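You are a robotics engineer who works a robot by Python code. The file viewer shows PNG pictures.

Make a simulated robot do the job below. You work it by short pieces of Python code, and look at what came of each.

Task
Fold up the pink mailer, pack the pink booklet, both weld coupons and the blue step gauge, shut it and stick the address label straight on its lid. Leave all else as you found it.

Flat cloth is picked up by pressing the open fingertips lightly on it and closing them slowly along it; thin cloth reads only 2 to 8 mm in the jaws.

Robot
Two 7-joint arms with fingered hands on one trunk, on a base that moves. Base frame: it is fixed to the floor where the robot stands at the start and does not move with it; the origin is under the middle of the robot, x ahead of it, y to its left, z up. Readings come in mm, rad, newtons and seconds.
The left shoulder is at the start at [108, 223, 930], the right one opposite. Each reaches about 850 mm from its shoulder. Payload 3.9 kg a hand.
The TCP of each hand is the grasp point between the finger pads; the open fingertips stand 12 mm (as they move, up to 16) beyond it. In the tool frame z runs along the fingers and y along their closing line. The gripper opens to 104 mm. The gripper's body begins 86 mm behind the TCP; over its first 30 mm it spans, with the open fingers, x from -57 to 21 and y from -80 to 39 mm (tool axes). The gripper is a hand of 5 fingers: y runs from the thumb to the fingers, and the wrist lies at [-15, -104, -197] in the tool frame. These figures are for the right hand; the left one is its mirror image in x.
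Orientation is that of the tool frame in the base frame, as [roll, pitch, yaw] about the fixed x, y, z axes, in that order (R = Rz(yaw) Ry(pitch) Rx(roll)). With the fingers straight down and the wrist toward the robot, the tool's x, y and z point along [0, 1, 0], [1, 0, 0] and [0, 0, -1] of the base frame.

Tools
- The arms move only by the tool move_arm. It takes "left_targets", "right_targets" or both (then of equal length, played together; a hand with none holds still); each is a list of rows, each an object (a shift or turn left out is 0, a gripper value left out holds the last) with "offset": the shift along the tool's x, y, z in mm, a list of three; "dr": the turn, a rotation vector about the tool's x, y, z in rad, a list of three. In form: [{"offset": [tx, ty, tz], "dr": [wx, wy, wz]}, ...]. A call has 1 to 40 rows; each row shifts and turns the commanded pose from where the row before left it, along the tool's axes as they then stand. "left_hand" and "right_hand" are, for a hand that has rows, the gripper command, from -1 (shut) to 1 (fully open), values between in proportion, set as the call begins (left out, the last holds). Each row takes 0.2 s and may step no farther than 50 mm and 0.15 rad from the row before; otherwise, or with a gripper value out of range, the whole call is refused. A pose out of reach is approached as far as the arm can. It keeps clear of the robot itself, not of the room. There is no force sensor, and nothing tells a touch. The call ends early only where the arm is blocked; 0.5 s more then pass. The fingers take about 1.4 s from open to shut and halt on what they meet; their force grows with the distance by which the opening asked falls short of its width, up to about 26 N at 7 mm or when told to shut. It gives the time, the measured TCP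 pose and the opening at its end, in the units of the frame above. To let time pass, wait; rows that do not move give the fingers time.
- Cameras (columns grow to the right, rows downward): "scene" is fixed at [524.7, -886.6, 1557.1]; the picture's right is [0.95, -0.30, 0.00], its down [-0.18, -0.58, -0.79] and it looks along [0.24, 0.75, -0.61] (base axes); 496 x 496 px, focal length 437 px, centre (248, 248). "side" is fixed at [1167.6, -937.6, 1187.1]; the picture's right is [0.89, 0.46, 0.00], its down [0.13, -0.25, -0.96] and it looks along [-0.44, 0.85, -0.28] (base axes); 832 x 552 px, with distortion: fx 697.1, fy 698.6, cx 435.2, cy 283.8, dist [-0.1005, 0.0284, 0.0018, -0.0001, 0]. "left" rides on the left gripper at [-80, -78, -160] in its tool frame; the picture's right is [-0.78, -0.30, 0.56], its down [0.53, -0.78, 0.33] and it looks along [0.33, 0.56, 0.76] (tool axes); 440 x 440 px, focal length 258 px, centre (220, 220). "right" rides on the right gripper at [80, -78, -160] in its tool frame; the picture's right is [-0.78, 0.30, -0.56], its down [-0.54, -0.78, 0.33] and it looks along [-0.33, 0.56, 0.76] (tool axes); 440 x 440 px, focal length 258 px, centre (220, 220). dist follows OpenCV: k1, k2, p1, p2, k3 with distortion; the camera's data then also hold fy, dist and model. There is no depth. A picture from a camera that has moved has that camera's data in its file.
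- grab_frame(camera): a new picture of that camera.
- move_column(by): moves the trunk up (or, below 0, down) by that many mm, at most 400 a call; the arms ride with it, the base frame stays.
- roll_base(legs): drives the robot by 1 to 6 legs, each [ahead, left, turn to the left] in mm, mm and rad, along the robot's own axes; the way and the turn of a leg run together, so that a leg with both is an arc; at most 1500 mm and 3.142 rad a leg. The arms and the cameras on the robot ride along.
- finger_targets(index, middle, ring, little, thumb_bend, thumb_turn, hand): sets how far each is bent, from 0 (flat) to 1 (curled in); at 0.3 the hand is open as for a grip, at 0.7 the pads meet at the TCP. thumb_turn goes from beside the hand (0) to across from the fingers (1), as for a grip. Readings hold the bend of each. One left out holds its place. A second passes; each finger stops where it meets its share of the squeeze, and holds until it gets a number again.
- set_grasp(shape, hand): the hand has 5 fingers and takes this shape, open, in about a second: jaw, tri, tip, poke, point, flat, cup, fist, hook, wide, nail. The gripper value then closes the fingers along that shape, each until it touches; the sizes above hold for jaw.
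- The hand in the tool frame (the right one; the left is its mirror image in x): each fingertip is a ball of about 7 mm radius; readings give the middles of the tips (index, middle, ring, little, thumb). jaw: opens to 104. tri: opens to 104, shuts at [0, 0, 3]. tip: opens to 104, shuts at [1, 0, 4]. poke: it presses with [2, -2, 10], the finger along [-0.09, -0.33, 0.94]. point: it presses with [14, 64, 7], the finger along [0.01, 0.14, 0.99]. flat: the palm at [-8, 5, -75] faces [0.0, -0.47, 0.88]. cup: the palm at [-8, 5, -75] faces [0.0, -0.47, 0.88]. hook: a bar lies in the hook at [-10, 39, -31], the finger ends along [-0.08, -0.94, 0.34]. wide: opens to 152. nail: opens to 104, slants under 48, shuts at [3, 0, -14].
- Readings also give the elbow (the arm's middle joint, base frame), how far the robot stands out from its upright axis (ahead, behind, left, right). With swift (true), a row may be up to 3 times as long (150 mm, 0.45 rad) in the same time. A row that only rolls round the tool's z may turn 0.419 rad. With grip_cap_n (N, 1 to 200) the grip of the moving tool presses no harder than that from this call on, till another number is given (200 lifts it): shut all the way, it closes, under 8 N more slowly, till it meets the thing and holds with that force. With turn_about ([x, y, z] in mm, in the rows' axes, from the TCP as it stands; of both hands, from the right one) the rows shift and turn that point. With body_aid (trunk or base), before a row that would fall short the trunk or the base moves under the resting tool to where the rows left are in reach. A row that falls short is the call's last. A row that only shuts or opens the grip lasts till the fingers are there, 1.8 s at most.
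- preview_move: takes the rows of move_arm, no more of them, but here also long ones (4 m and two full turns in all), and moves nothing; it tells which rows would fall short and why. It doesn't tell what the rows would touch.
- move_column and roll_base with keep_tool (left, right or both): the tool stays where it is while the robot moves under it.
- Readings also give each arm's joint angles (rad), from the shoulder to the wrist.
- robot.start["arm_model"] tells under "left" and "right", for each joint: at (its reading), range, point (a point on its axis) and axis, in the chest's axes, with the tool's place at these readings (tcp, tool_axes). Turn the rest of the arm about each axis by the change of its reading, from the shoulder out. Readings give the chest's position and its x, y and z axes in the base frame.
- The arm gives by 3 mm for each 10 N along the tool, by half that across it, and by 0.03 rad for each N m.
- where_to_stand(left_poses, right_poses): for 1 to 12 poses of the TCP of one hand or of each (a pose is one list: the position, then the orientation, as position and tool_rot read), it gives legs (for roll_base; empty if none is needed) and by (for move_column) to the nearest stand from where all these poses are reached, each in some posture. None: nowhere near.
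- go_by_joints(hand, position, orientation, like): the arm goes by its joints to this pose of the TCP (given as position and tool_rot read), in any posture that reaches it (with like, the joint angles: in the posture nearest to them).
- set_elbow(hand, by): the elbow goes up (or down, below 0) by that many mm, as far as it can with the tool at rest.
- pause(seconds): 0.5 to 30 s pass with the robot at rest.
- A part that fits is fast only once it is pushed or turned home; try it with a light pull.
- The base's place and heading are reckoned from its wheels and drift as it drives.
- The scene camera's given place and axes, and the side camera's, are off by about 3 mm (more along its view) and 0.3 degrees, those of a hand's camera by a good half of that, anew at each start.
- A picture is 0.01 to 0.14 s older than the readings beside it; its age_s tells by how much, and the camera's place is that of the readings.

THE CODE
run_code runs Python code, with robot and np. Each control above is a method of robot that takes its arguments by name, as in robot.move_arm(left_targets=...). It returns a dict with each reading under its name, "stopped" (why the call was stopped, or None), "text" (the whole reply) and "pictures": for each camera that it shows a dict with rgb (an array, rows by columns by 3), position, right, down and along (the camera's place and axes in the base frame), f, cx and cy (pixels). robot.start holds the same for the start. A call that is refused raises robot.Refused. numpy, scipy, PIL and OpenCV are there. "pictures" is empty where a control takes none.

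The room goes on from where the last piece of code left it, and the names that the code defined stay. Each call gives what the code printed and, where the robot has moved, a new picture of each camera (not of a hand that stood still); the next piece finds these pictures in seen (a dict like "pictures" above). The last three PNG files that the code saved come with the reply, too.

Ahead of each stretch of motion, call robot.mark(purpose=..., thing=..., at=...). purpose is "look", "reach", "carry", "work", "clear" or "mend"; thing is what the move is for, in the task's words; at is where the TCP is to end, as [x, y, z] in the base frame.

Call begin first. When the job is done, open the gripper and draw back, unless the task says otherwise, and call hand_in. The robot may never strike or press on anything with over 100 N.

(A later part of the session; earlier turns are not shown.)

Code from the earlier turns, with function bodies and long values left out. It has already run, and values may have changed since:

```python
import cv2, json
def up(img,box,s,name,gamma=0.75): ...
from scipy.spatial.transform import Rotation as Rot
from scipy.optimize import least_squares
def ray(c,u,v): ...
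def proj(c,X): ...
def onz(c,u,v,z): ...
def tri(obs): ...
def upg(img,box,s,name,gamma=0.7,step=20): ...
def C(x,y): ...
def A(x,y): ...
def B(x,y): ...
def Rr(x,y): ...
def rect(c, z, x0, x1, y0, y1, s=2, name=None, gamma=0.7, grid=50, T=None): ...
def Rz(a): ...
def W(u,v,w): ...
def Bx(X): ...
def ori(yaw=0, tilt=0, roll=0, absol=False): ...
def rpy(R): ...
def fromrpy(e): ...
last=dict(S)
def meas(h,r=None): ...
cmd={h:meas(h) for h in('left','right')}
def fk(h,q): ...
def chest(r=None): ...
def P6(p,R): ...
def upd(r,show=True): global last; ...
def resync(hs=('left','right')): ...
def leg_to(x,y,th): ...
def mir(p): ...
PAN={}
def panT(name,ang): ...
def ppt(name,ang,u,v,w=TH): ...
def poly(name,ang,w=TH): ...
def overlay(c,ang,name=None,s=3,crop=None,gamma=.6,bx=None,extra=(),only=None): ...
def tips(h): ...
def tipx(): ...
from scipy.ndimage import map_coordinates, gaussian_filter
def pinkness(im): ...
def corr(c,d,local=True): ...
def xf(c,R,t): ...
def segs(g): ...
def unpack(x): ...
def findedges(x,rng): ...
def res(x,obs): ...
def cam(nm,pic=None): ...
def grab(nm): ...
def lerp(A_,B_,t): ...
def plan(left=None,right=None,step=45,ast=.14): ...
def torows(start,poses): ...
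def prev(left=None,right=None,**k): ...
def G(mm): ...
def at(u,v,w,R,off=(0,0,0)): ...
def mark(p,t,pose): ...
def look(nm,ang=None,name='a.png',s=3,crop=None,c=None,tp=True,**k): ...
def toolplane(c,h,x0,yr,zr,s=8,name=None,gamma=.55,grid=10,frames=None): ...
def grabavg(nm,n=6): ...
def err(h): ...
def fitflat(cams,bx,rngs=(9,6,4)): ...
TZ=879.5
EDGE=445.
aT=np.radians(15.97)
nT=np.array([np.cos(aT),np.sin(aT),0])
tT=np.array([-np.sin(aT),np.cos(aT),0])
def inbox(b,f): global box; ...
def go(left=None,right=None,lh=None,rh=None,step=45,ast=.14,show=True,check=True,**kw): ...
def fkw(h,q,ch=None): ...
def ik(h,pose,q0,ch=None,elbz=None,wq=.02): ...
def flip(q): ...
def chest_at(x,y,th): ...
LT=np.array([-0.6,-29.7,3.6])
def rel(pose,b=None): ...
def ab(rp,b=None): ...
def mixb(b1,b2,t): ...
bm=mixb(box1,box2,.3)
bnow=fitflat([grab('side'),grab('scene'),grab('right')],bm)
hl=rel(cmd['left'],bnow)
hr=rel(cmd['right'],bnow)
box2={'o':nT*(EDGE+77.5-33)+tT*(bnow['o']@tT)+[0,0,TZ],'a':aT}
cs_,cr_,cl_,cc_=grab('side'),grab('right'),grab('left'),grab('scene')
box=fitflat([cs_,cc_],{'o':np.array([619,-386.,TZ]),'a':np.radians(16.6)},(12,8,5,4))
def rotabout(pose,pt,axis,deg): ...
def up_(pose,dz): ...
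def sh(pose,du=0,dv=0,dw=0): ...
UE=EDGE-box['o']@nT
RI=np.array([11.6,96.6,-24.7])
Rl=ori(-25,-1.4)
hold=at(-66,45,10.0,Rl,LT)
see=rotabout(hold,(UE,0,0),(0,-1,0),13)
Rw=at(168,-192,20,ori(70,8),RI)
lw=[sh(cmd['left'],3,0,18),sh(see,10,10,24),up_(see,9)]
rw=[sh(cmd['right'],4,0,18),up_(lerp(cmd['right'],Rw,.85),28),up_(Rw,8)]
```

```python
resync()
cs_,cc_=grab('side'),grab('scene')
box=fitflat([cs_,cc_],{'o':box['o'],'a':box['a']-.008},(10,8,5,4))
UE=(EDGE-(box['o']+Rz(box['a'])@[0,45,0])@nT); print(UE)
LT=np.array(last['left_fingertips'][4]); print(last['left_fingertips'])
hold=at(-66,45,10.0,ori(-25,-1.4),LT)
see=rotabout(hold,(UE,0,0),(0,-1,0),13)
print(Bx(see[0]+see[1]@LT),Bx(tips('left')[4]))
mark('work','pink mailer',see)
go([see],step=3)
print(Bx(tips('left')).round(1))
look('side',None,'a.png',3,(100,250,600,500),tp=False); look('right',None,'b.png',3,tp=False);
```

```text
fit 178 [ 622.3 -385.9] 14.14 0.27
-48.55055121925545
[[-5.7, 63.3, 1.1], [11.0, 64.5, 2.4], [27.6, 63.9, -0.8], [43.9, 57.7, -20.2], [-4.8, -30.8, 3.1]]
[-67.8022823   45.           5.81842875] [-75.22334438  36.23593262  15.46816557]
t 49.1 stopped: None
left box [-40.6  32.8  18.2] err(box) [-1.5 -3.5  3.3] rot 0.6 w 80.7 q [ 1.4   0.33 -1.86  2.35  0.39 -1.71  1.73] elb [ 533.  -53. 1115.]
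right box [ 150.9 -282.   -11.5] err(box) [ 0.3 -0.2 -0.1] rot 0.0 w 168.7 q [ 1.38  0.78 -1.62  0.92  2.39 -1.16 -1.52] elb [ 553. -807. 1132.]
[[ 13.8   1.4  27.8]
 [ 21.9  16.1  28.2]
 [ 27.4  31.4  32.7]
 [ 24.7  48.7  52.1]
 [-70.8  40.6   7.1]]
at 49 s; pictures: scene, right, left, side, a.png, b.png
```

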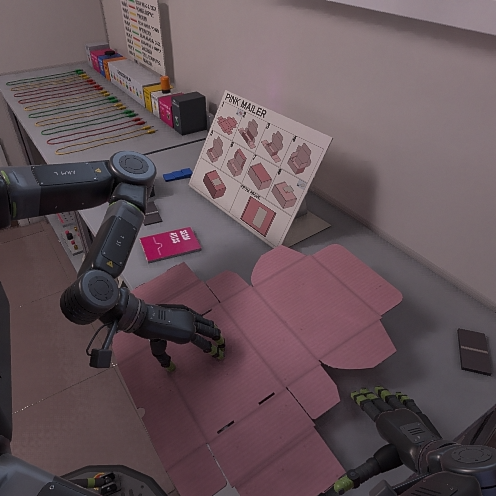

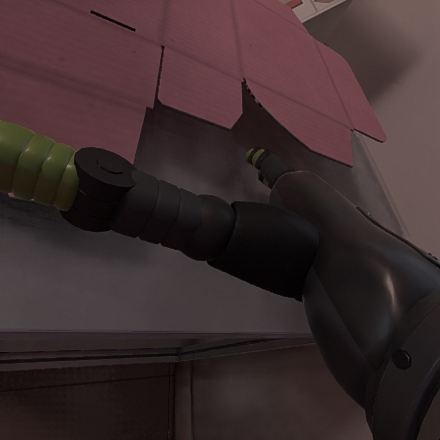

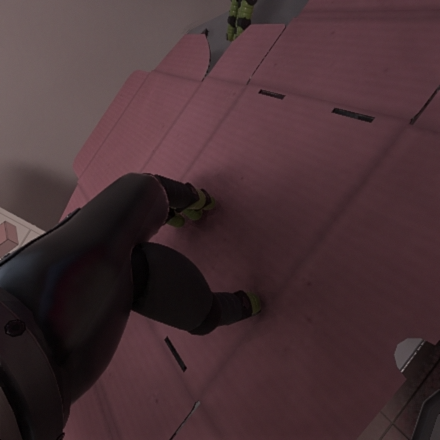

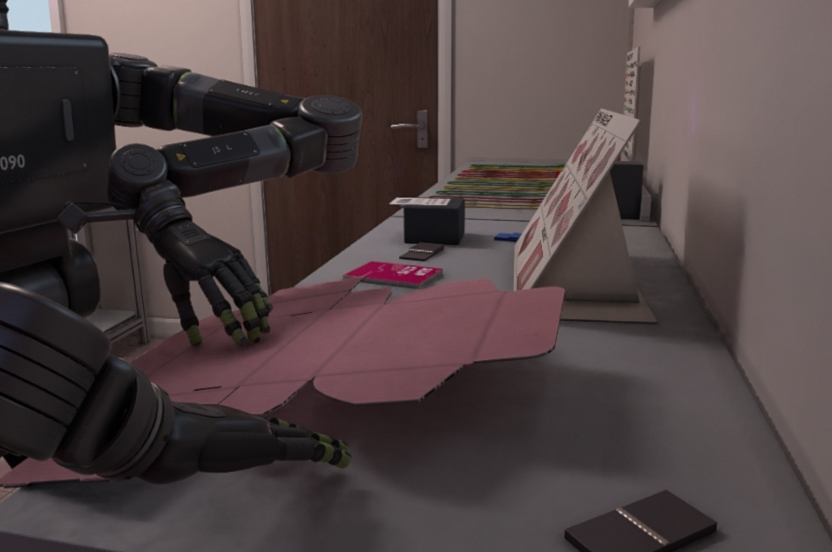

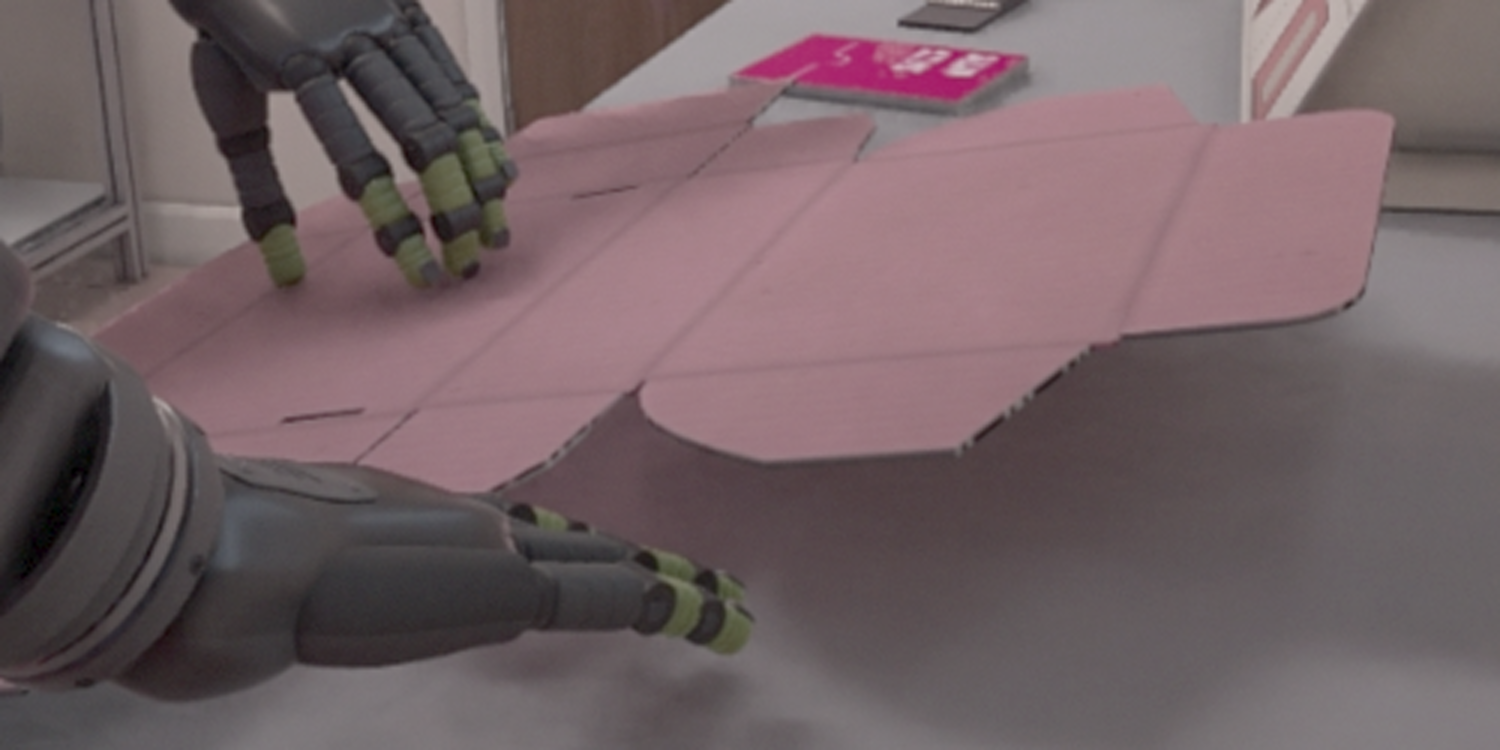

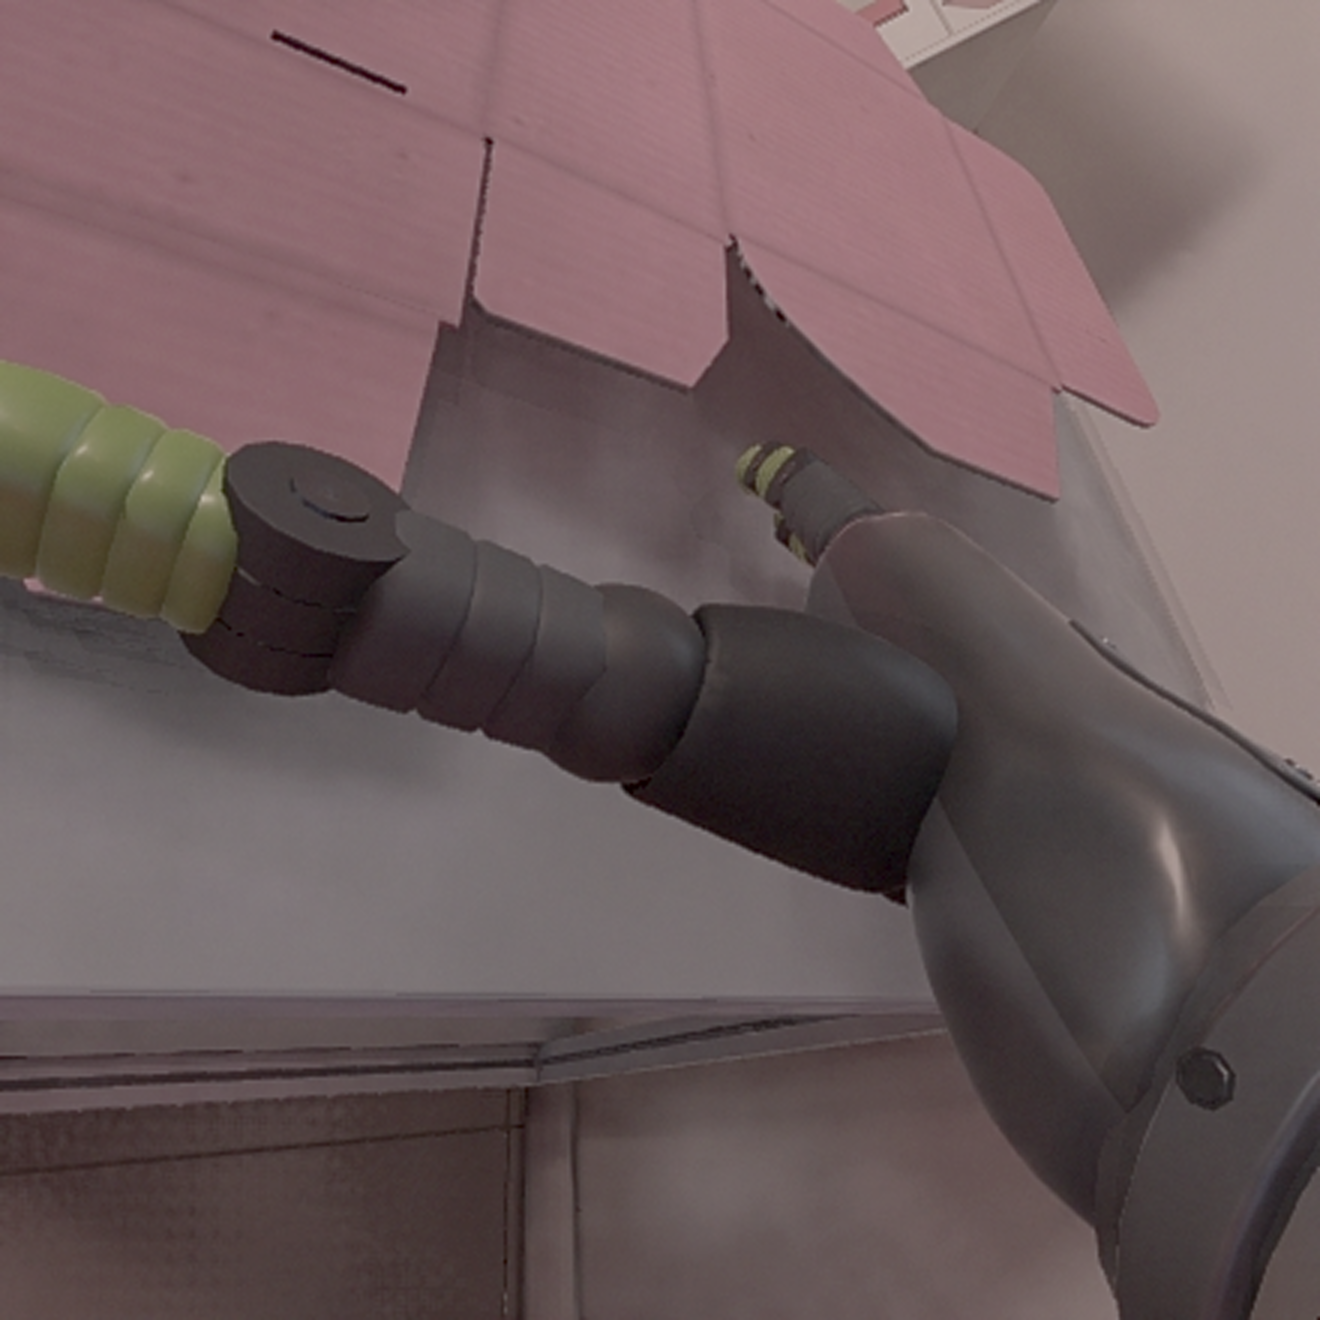

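```python
print(last['right_fingertips'][4],last['left_fingertips'])
def lidpose(th,r,v,yaw,tilt=12):
    t=np.radians(th); return at(77.5+r*np.cos(t)+9*np.sin(t),v,1+r*np.sin(t)-9*np.cos(t),ori(yaw,tilt),RI)
ins=[at(188,-150,21,ori(73,11),RI),at(200,-97,20,ori(75,12),RI)]
hold2=up_(rotabout(hold,(UE,0,0),(0,-1,0),-1.5),2)
mark('reach','pink mailer',ins[-1])
go(right=ins,step=25)
mark('work','pink mailer',lidpose(45,116,-95,84))
go([lerp(see,hold2,.5),hold2,hold2],[lidpose(18,121,-96,77),lidpose(30,119,-95,80),lidpose(45,116,-95,84)],step=15,ast=.06)
print(Bx(tips('left')).round(1)); print(Bx(tips('right')).round(1))
look('scene',{'back':50},'a.png',3,(50,150,450,496),tp=False); look('side',{'back':50},'b.png',2,tp=False);
```

```text
[107.6, -46.7, -89.2] [[-5.7, 63.3, 1.1], [11.0, 64.5, 2.4], [27.6, 63.9, -0.8], [43.9, 57.7, -20.2], [-6.1, -32.1, 5.0]]
t 50.7 stopped: None
left box [-38.6  35.4  17.7] err(box) [ 0.5 -0.9  2.8] rot 0.4 w 74.8 q [ 1.4   0.33 -1.86  2.35  0.38 -1.7   1.72] elb [ 534.  -54. 1112.]
right box [ 188.7 -184.   -24.4] err(box) [ 0.6  2.3 -0.2] rot 0.4 w 168.5 q [ 1.34  0.58 -1.59  0.82  2.42 -1.11 -1.53] elb [ 582. -744. 1108.]
t 52.9 stopped: None
left box [-33.3  36.   15.7] err(box) [ 2.4 -0.3  1.7] rot 1.5 w 65.8 q [ 1.4   0.42 -1.73  2.28  0.65 -1.51  1.62] elb [ 522.  -25. 1123.]
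right box [ 167.2 -183.7   33.8] err(box) [-0.9  1.4  1.4] rot 0.4 w 168.6 q [ 1.44  0.62 -1.6   0.9   2.42 -1.26 -1.54] elb [ 578. -757. 1140.]
[[ 21.9   4.6  13.2]
 [ 28.3  20.5  12.1]
 [ 36.3  34.7  14.7]
 [ 37.9  52.1  34. ]
 [-49.9  41.   13. ]]
[[ 165.3  -95.6   75. ]
 [ 187.4  -88.    70.4]
 [ 210.7  -97.1   77.6]
 [ 228.7 -124.1   85.4]
 [  53.5 -235.7  111.8]]
at 53 s; pictures: scene, right, left, side, a.png, b.png
```

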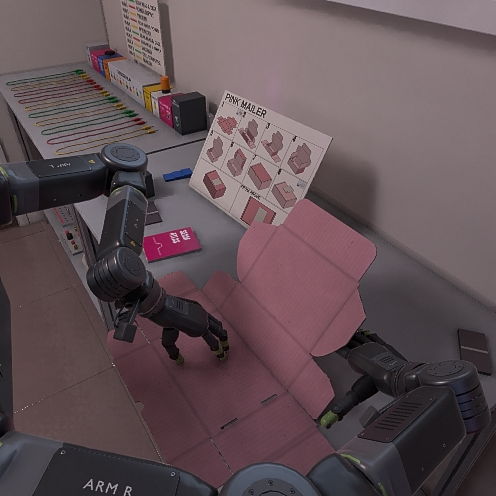

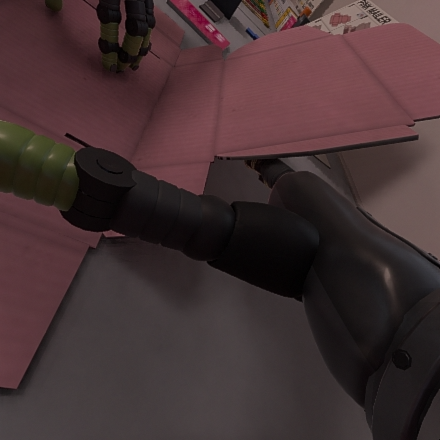

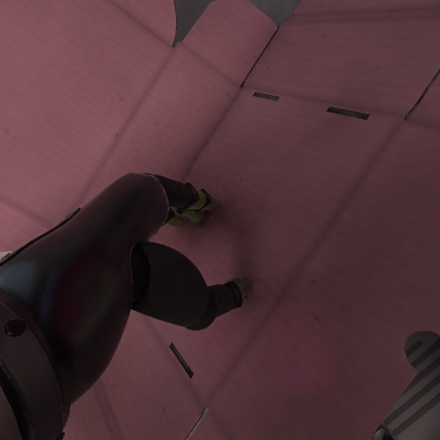

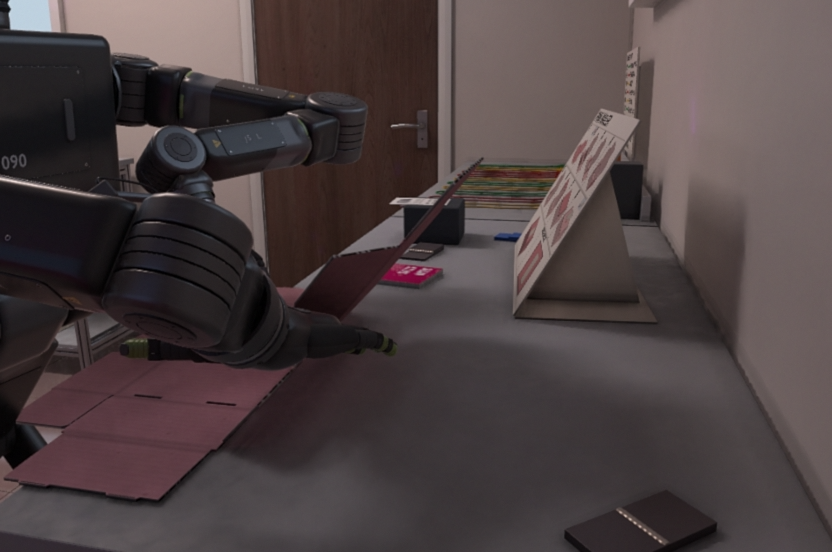

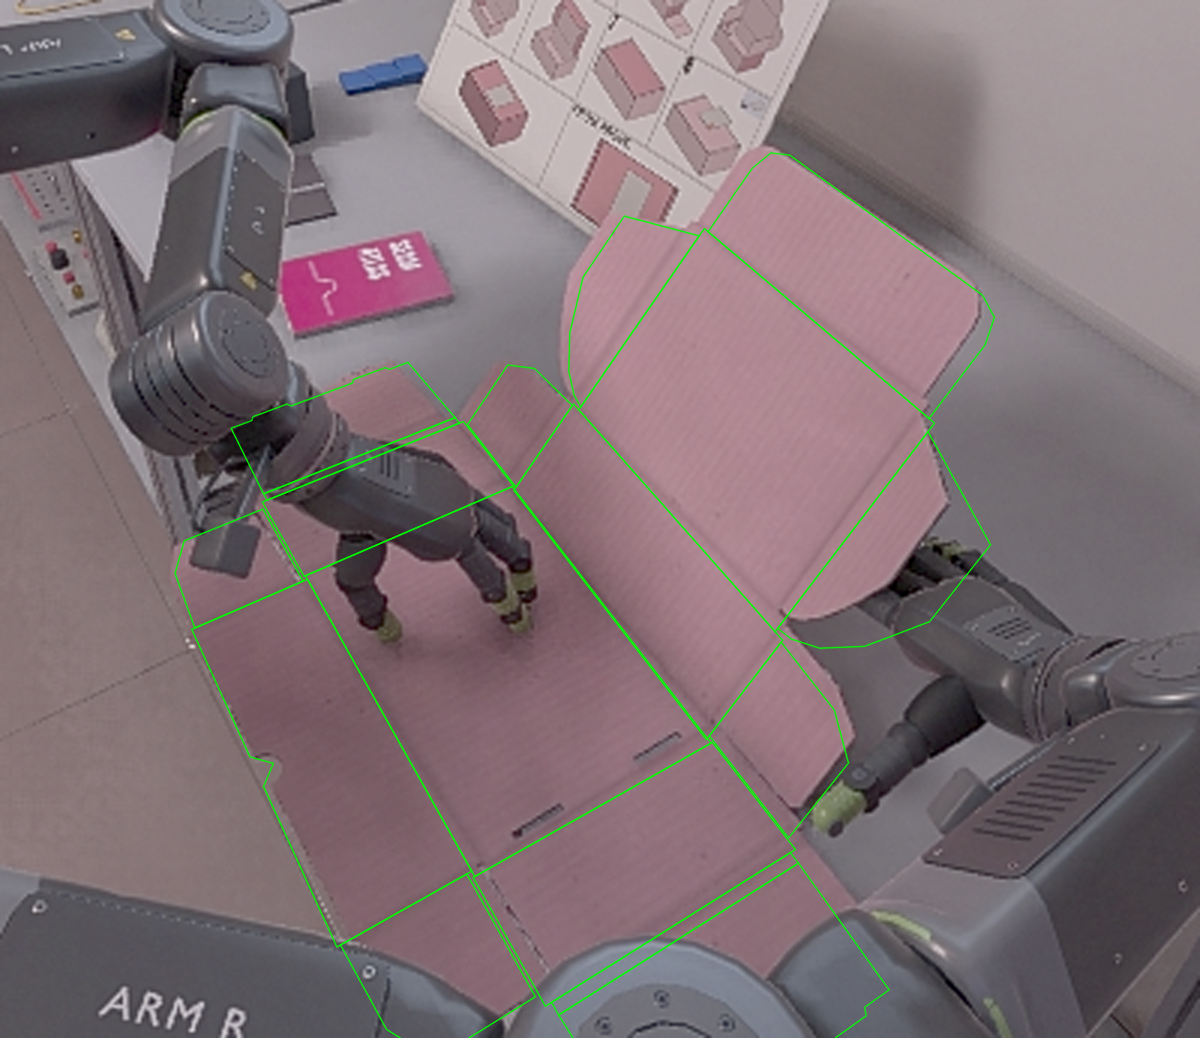

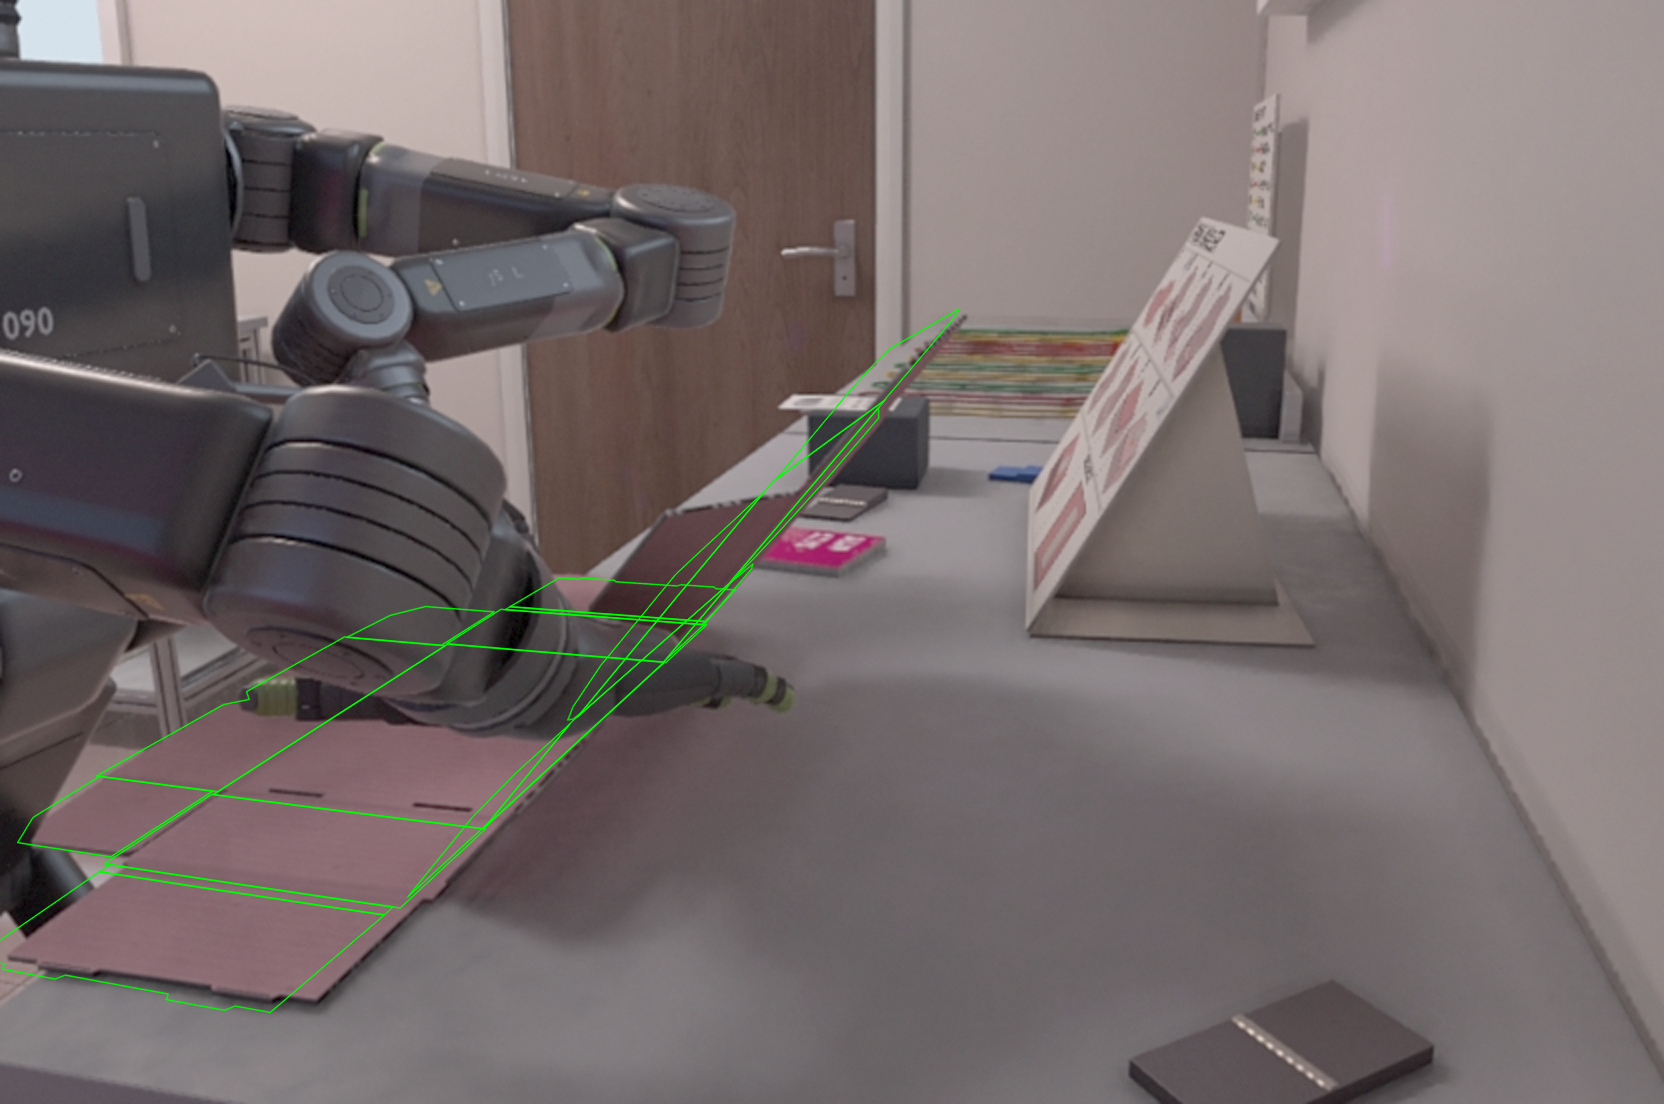

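```python
box={'o':np.array([622.5,-387,TZ]),'a':np.radians(16.3)}
hold3=up_(cmd['left'],-2.5)
mark('work','pink mailer',lidpose(102,108,-65,92))
go([hold3]*5,[lidpose(53,114,-85,86),lidpose(66,112,-75,88),lidpose(80,110,-68,90),lidpose(92,109,-65,91),lidpose(102,108,-65,92)],step=14,ast=.06)
print(Bx(tips('left')).round(1)); print(Bx(tips('right')).round(1))
A_={'back':102,'wingR':35}
look('scene',A_,'a.png',3,(50,100,450,496),tp=False); look('side',A_,'b.png',2,tp=False);look('left',A_,'c.png',2,tp=False);
```

```text
t 55.6 stopped: None
left box [-32.4  38.4  14.5] err(box) [ 1.7 -0.3  3. ] rot 1.7 w 66.4 q [ 1.42  0.42 -1.75  2.27  0.65 -1.5   1.63] elb [ 524.  -26. 1126.]
right box [  78.9 -151.1   65.5] err(box) [0.3 2.8 1.2] rot 0.3 w 169.8 q [ 1.5   0.81 -1.63  1.35  2.4  -1.22 -1.45] elb [ 553. -810. 1160.]
[[ 21.7   5.1  12.1]
 [ 27.4  16.7  10.1]
 [ 37.1  34.6  13.6]
 [ 39.3  52.   33. ]
 [-48.9  43.9  11.8]]
[[  66.5  -61.1  109.9]
 [  85.4  -53.6  102.3]
 [ 109.7  -59.4  109.5]
 [ 131.4  -83.6  117.3]
 [ -26.5 -218.7  143.2]]
at 56 s; pictures: scene, right, side, a.png, b.png, c.png
```

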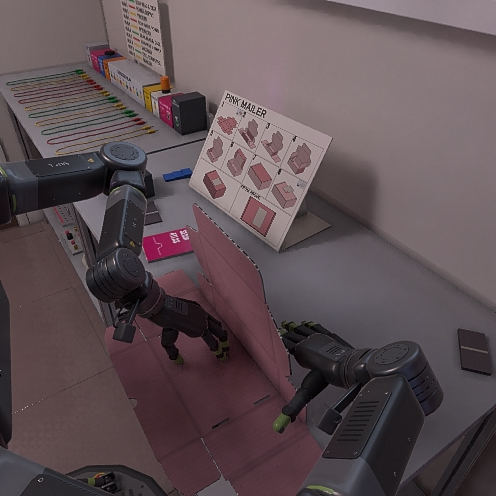

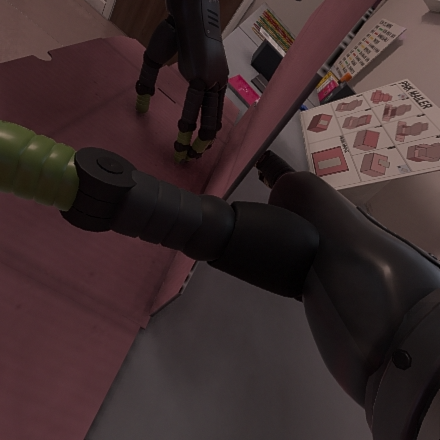

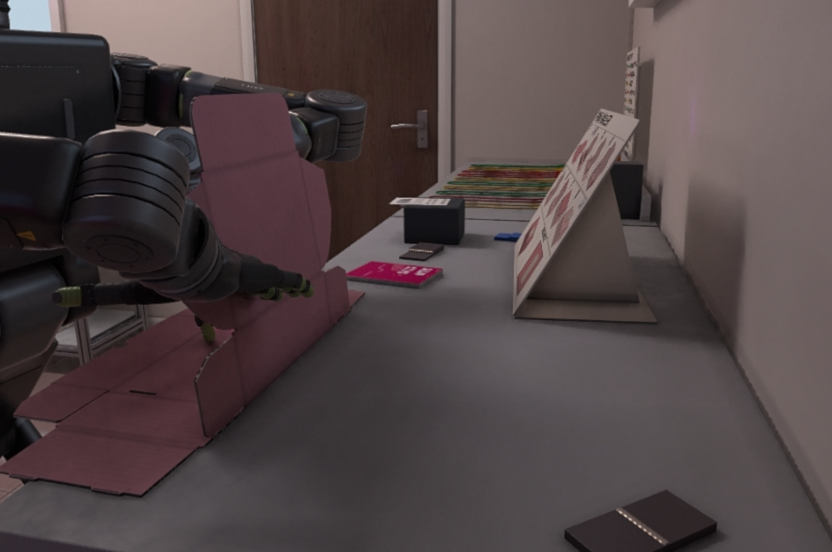

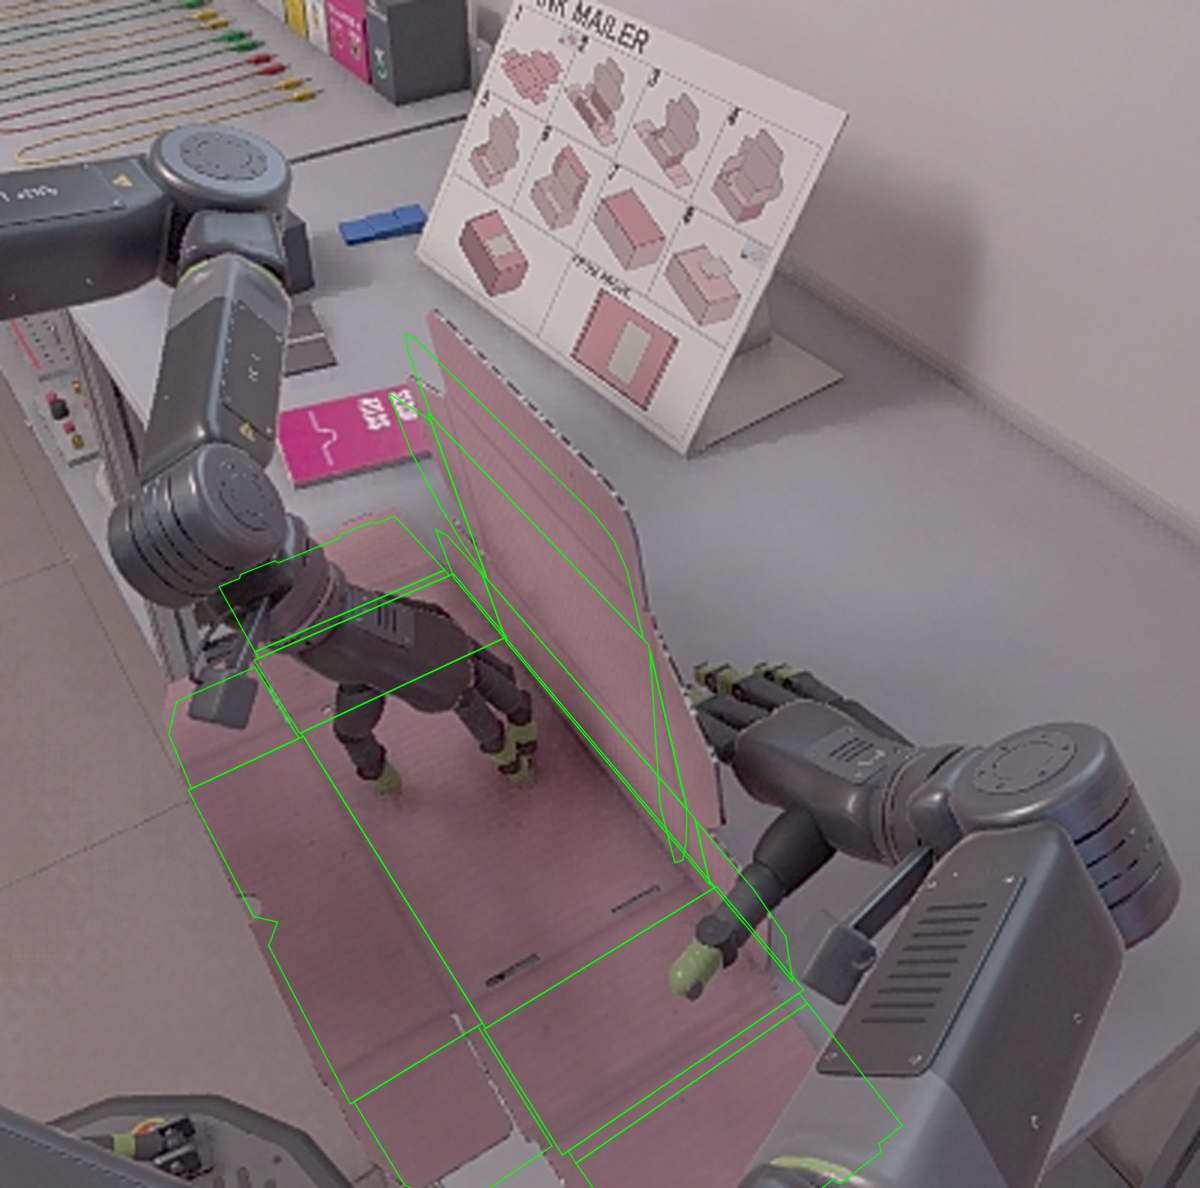

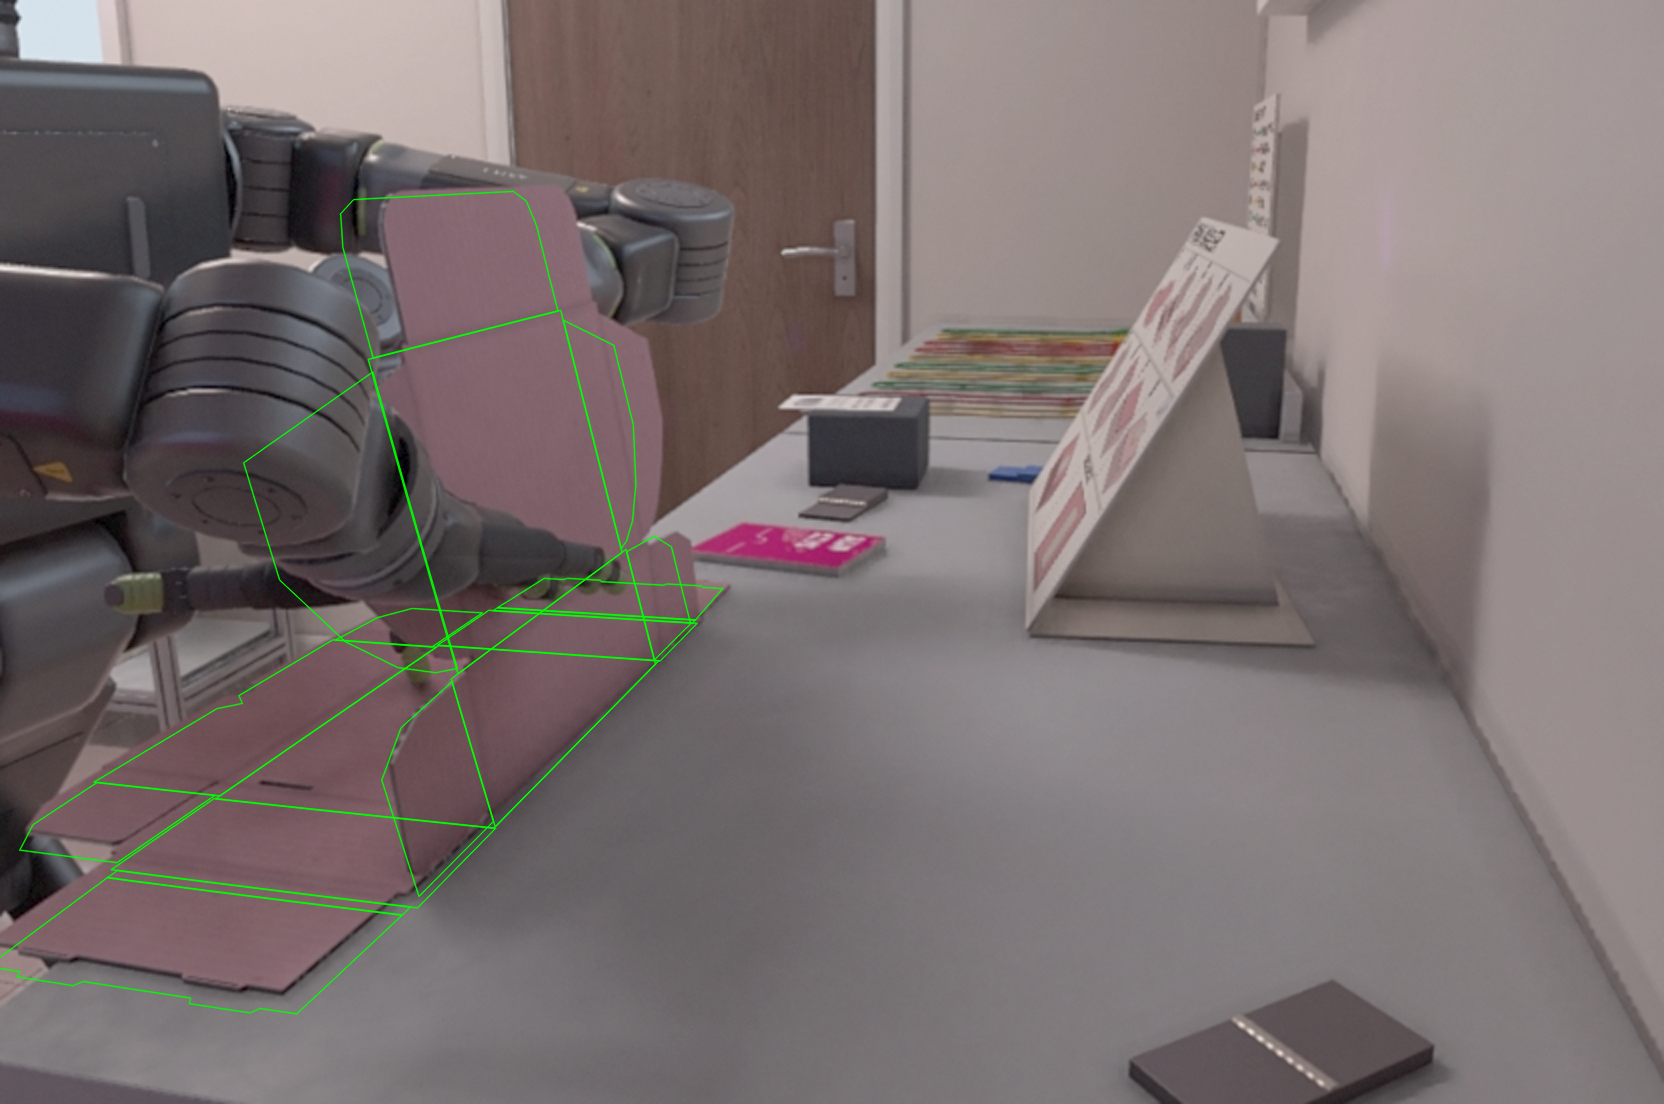

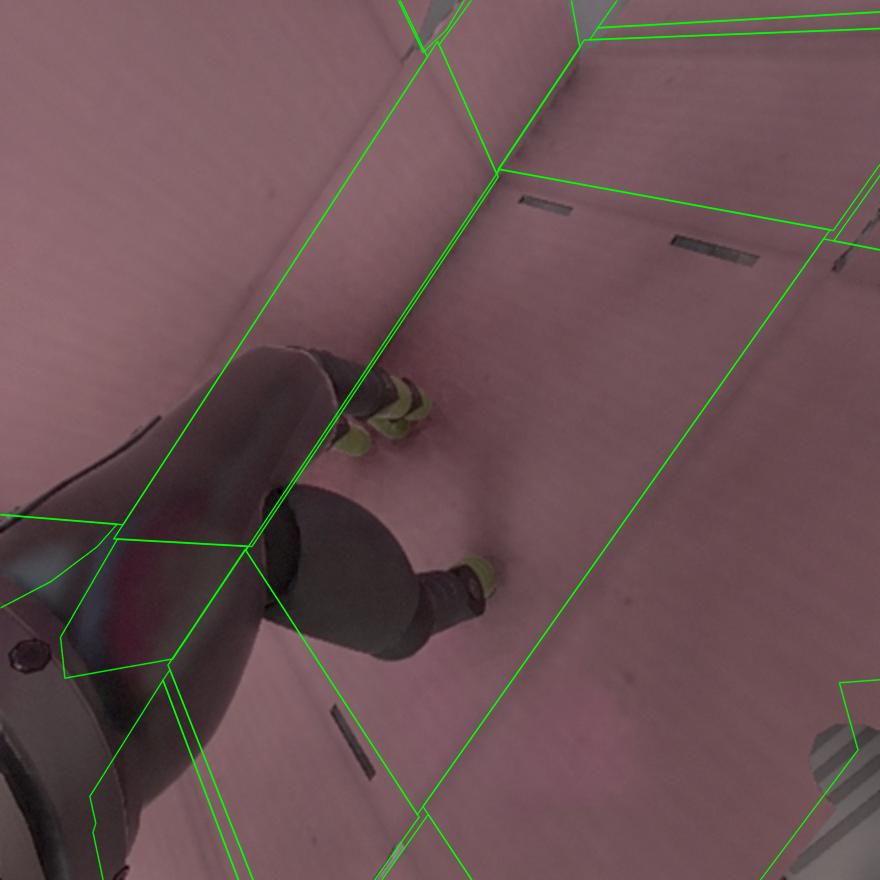

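```python
def pinkmap(c):
    f=gaussian_filter(c['rgb'].astype(float),(.6,.6,0)); return (f[...,0]-f[...,1])/(f.sum(2)/3+8), f.mean(2), f
SAMP=[]
for k,(par,hg,pl) in PAN.items():
    pl=np.array(pl,float); cen=pl.mean(0)
    for i in range(len(pl)):
        a,b=pl[i-1],pl[i]; L=np.linalg.norm(b-a)
        if L<9: continue
        d=(b-a)/L; nn=np.array([d[1],-d[0]]); nn=nn if nn@((a+b)/2-cen)>0 else -nn
        for t in (np.arange(max(1,int(L/9)))+.5)/max(1,int(L/9)): SAMP.append((k,a+(b-a)*t,d,nn))
SK=np.array([s[0] for s in SAMP]); SP=np.array([[*s[1],1.] for s in SAMP]); SD=np.array([[*s[2],0.] for s in SAMP]); SN=np.array([[*s[3],0.] for s in SAMP])
def bxR(b): return Rz(b['a'])@Rot.from_euler('xy',[b.get('roll',0),b.get('pitch',0)]).as_matrix()
def sampW(b,ang):
    X=np.zeros_like(SP);D=X.copy();N=X.copy();Rb=bxR(b)
    for k in PAN:
        m=SK==k; R,t=panT(k,ang); X[m]=(SP[m]@R.T+t)@Rb.T+b['o']; D[m]=SD[m]@R.T@Rb.T; N[m]=SN[m]@R.T@Rb.T
    return X,D,N
def silh(c,b,ang):
    m=np.zeros(c['rgb'].shape[:2],np.uint8)
    for k in PAN:
        Q=poly(k,ang,1.)@bxR(b).T+b['o']; z=(Q-c['position'])@c['along']; out=[]
        for i in range(len(Q)):
            a,bb,za,zb=Q[i-1],Q[i],z[i-1],z[i]
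            if (za>15)!=(zb>15): out.append(a+(bb-a)*(15-za)/(zb-za))
            if zb>15: out.append(bb)
        if len(out)>2: cv2.fillPoly(m,[np.round(np.clip(proj(c,np.array(out)),-5000,5000)*8).astype(np.int32)],1,8,3)
    return m
def track(cams,b,ang,free=(),rngs=(14,9,6,4),pose=True,tilt=False,verbose=True,thr=.2):
    ang=dict(ang); free=list(free); x=np.array([b['o'][0],b['o'][1],np.degrees(b['a']),0,0,0]+[ang.get(k,0) for k in free],float); x0=x.copy()
    def un(x):
        bb={'o':np.array([x[0],x[1],TZ+x[3]]),'a':np.radians(x[2]),'roll':np.radians(x[4]),'pitch':np.radians(x[5])}; a=dict(ang); a.update(zip(free,x[6:])); return bb,a
    sg=np.array(([30,30,10] if pose else [.01]*3)+([5,3,3] if tilt else [.01]*3)+[25]*len(free),float)
    pm=[pinkmap(c) for c in cams]
    for rng in rngs:
        bb,a=un(x); X,D,N=sampW(bb,a); obs=[]
        for vi,c in enumerate(cams):
            m=silh(c,bb,a); H,Wd=m.shape; pk,lu,f=pm[vi]; front=(X-c['position'])@c['along']>40
            uv=proj(c,X); t=proj(c,X+D)-uv; o=proj(c,X+N)-uv
            for i in np.where(front&(uv[:,0]>4)&(uv[:,0]<Wd-5)&(uv[:,1]>4)&(uv[:,1]<H-5))[0]:
                nn=np.array([-t[i,1],t[i,0]]); nn/=np.linalg.norm(nn)+1e-9; nn=nn if nn@o[i]>0 else -nn
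                q=np.round(uv[i]+2.5*nn).astype(int); q2=np.round(uv[i]-2.5*nn).astype(int)
                if m[q[1],q[0]] or not m[q2[1],q2[0]]: continue
                ss=np.arange(-rng-3,rng+3.01,.25); q=uv[i]+ss[:,None]*nn; pr=map_coordinates(pk,[q[:,1],q[:,0]],order=1,mode='nearest'); l=map_coordinates(lu,[q[:,1],q[:,0]],order=1,mode='nearest')
                js=[j for j in np.where((pr[:-1]>thr)&(pr[1:]<=thr))[0] if 12<=j<len(ss)-13 and pr[j-10]>thr+.03 and pr[j+12]<thr-.03 and l[j+12]>48]
                if not js: continue
                j=min(js,key=lambda j:abs(ss[j])); mid=(pr[j-10]+pr[j+12])/2
                jj=[k for k in range(j-10,j+12) if pr[k]>mid>=pr[k+1]]
                if not jj: continue
                j=jj[0]; obs.append((vi,i,uv[i]+(ss[j]+.25*(pr[j]-mid)/(pr[j]-pr[j+1]))*nn,nn))
        if not obs: print('no edges'); break
        vi_=np.array([o[0] for o in obs]); ii=np.array([o[1] for o in obs]); qq=np.array([o[2] for o in obs]); nn_=np.array([o[3] for o in obs])
        def f(x):
            X=sampW(*un(x))[0]; UV=np.array([proj(c,X) for c in cams]); return np.concatenate([((UV[vi_,ii]-qq)*nn_).sum(1),(x-x0)/sg])
        s=least_squares(f,x,loss='soft_l1' if rng>6 else 'cauchy',x_scale=sg,f_scale=.8); x=s.x
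    bb,a=un(x)
    if verbose:
        sdv=np.sqrt(np.diag(np.linalg.pinv(s.jac.T@s.jac)))
        print('track n',len(obs),'med',np.median(np.abs(s.fun[:len(obs)])).round(2),'pose',x[:3].round(1),'tilt',x[3:6].round(1) if tilt else '',{k:(round(float(v),1),round(float(e),1)) for k,v,e in zip(free,x[6:],sdv[6:])})
    return bb,a
def cams4(): return {k:grab(k) for k in('side','scene','right','left')}
def show(cs,ang,names=('scene','side'),bx=None,tp=False):
    crop={'scene':((50,100,450,496),3),'side':((0,60,560,552),2.4),'right':(None,2.6),'left':(None,2.6)}
    for nm,fn in zip(names,('a.png','b.png','c.png')): overlay(cs[nm],ang,fn,crop[nm][1],crop[nm][0],bx=bx,extra=tipx() if tp else ())
cs=cams4()
bb,ANG=track([cs['side'],cs['scene']],{'o':np.array([615,-372,TZ]),'a':np.radians(14.5)},{'back':98,'wingR':15},free=['back','lid','wingR','front','btR','outR'])
box=bb
show(cs,ANG,('scene','side','right'))
```

```text
track n 191 med 0.38 pose [ 615.  -375.9   14.6] tilt  {'back': (94.6, 0.6), 'lid': (5.1, 0.8), 'wingR': (10.9, 0.8), 'front': (1.7, 0.5), 'btR': (-0.1, 0.9), 'outR': (0.5, 0.2)}
at 56 s; pictures: a.png, b.png, c.png
```

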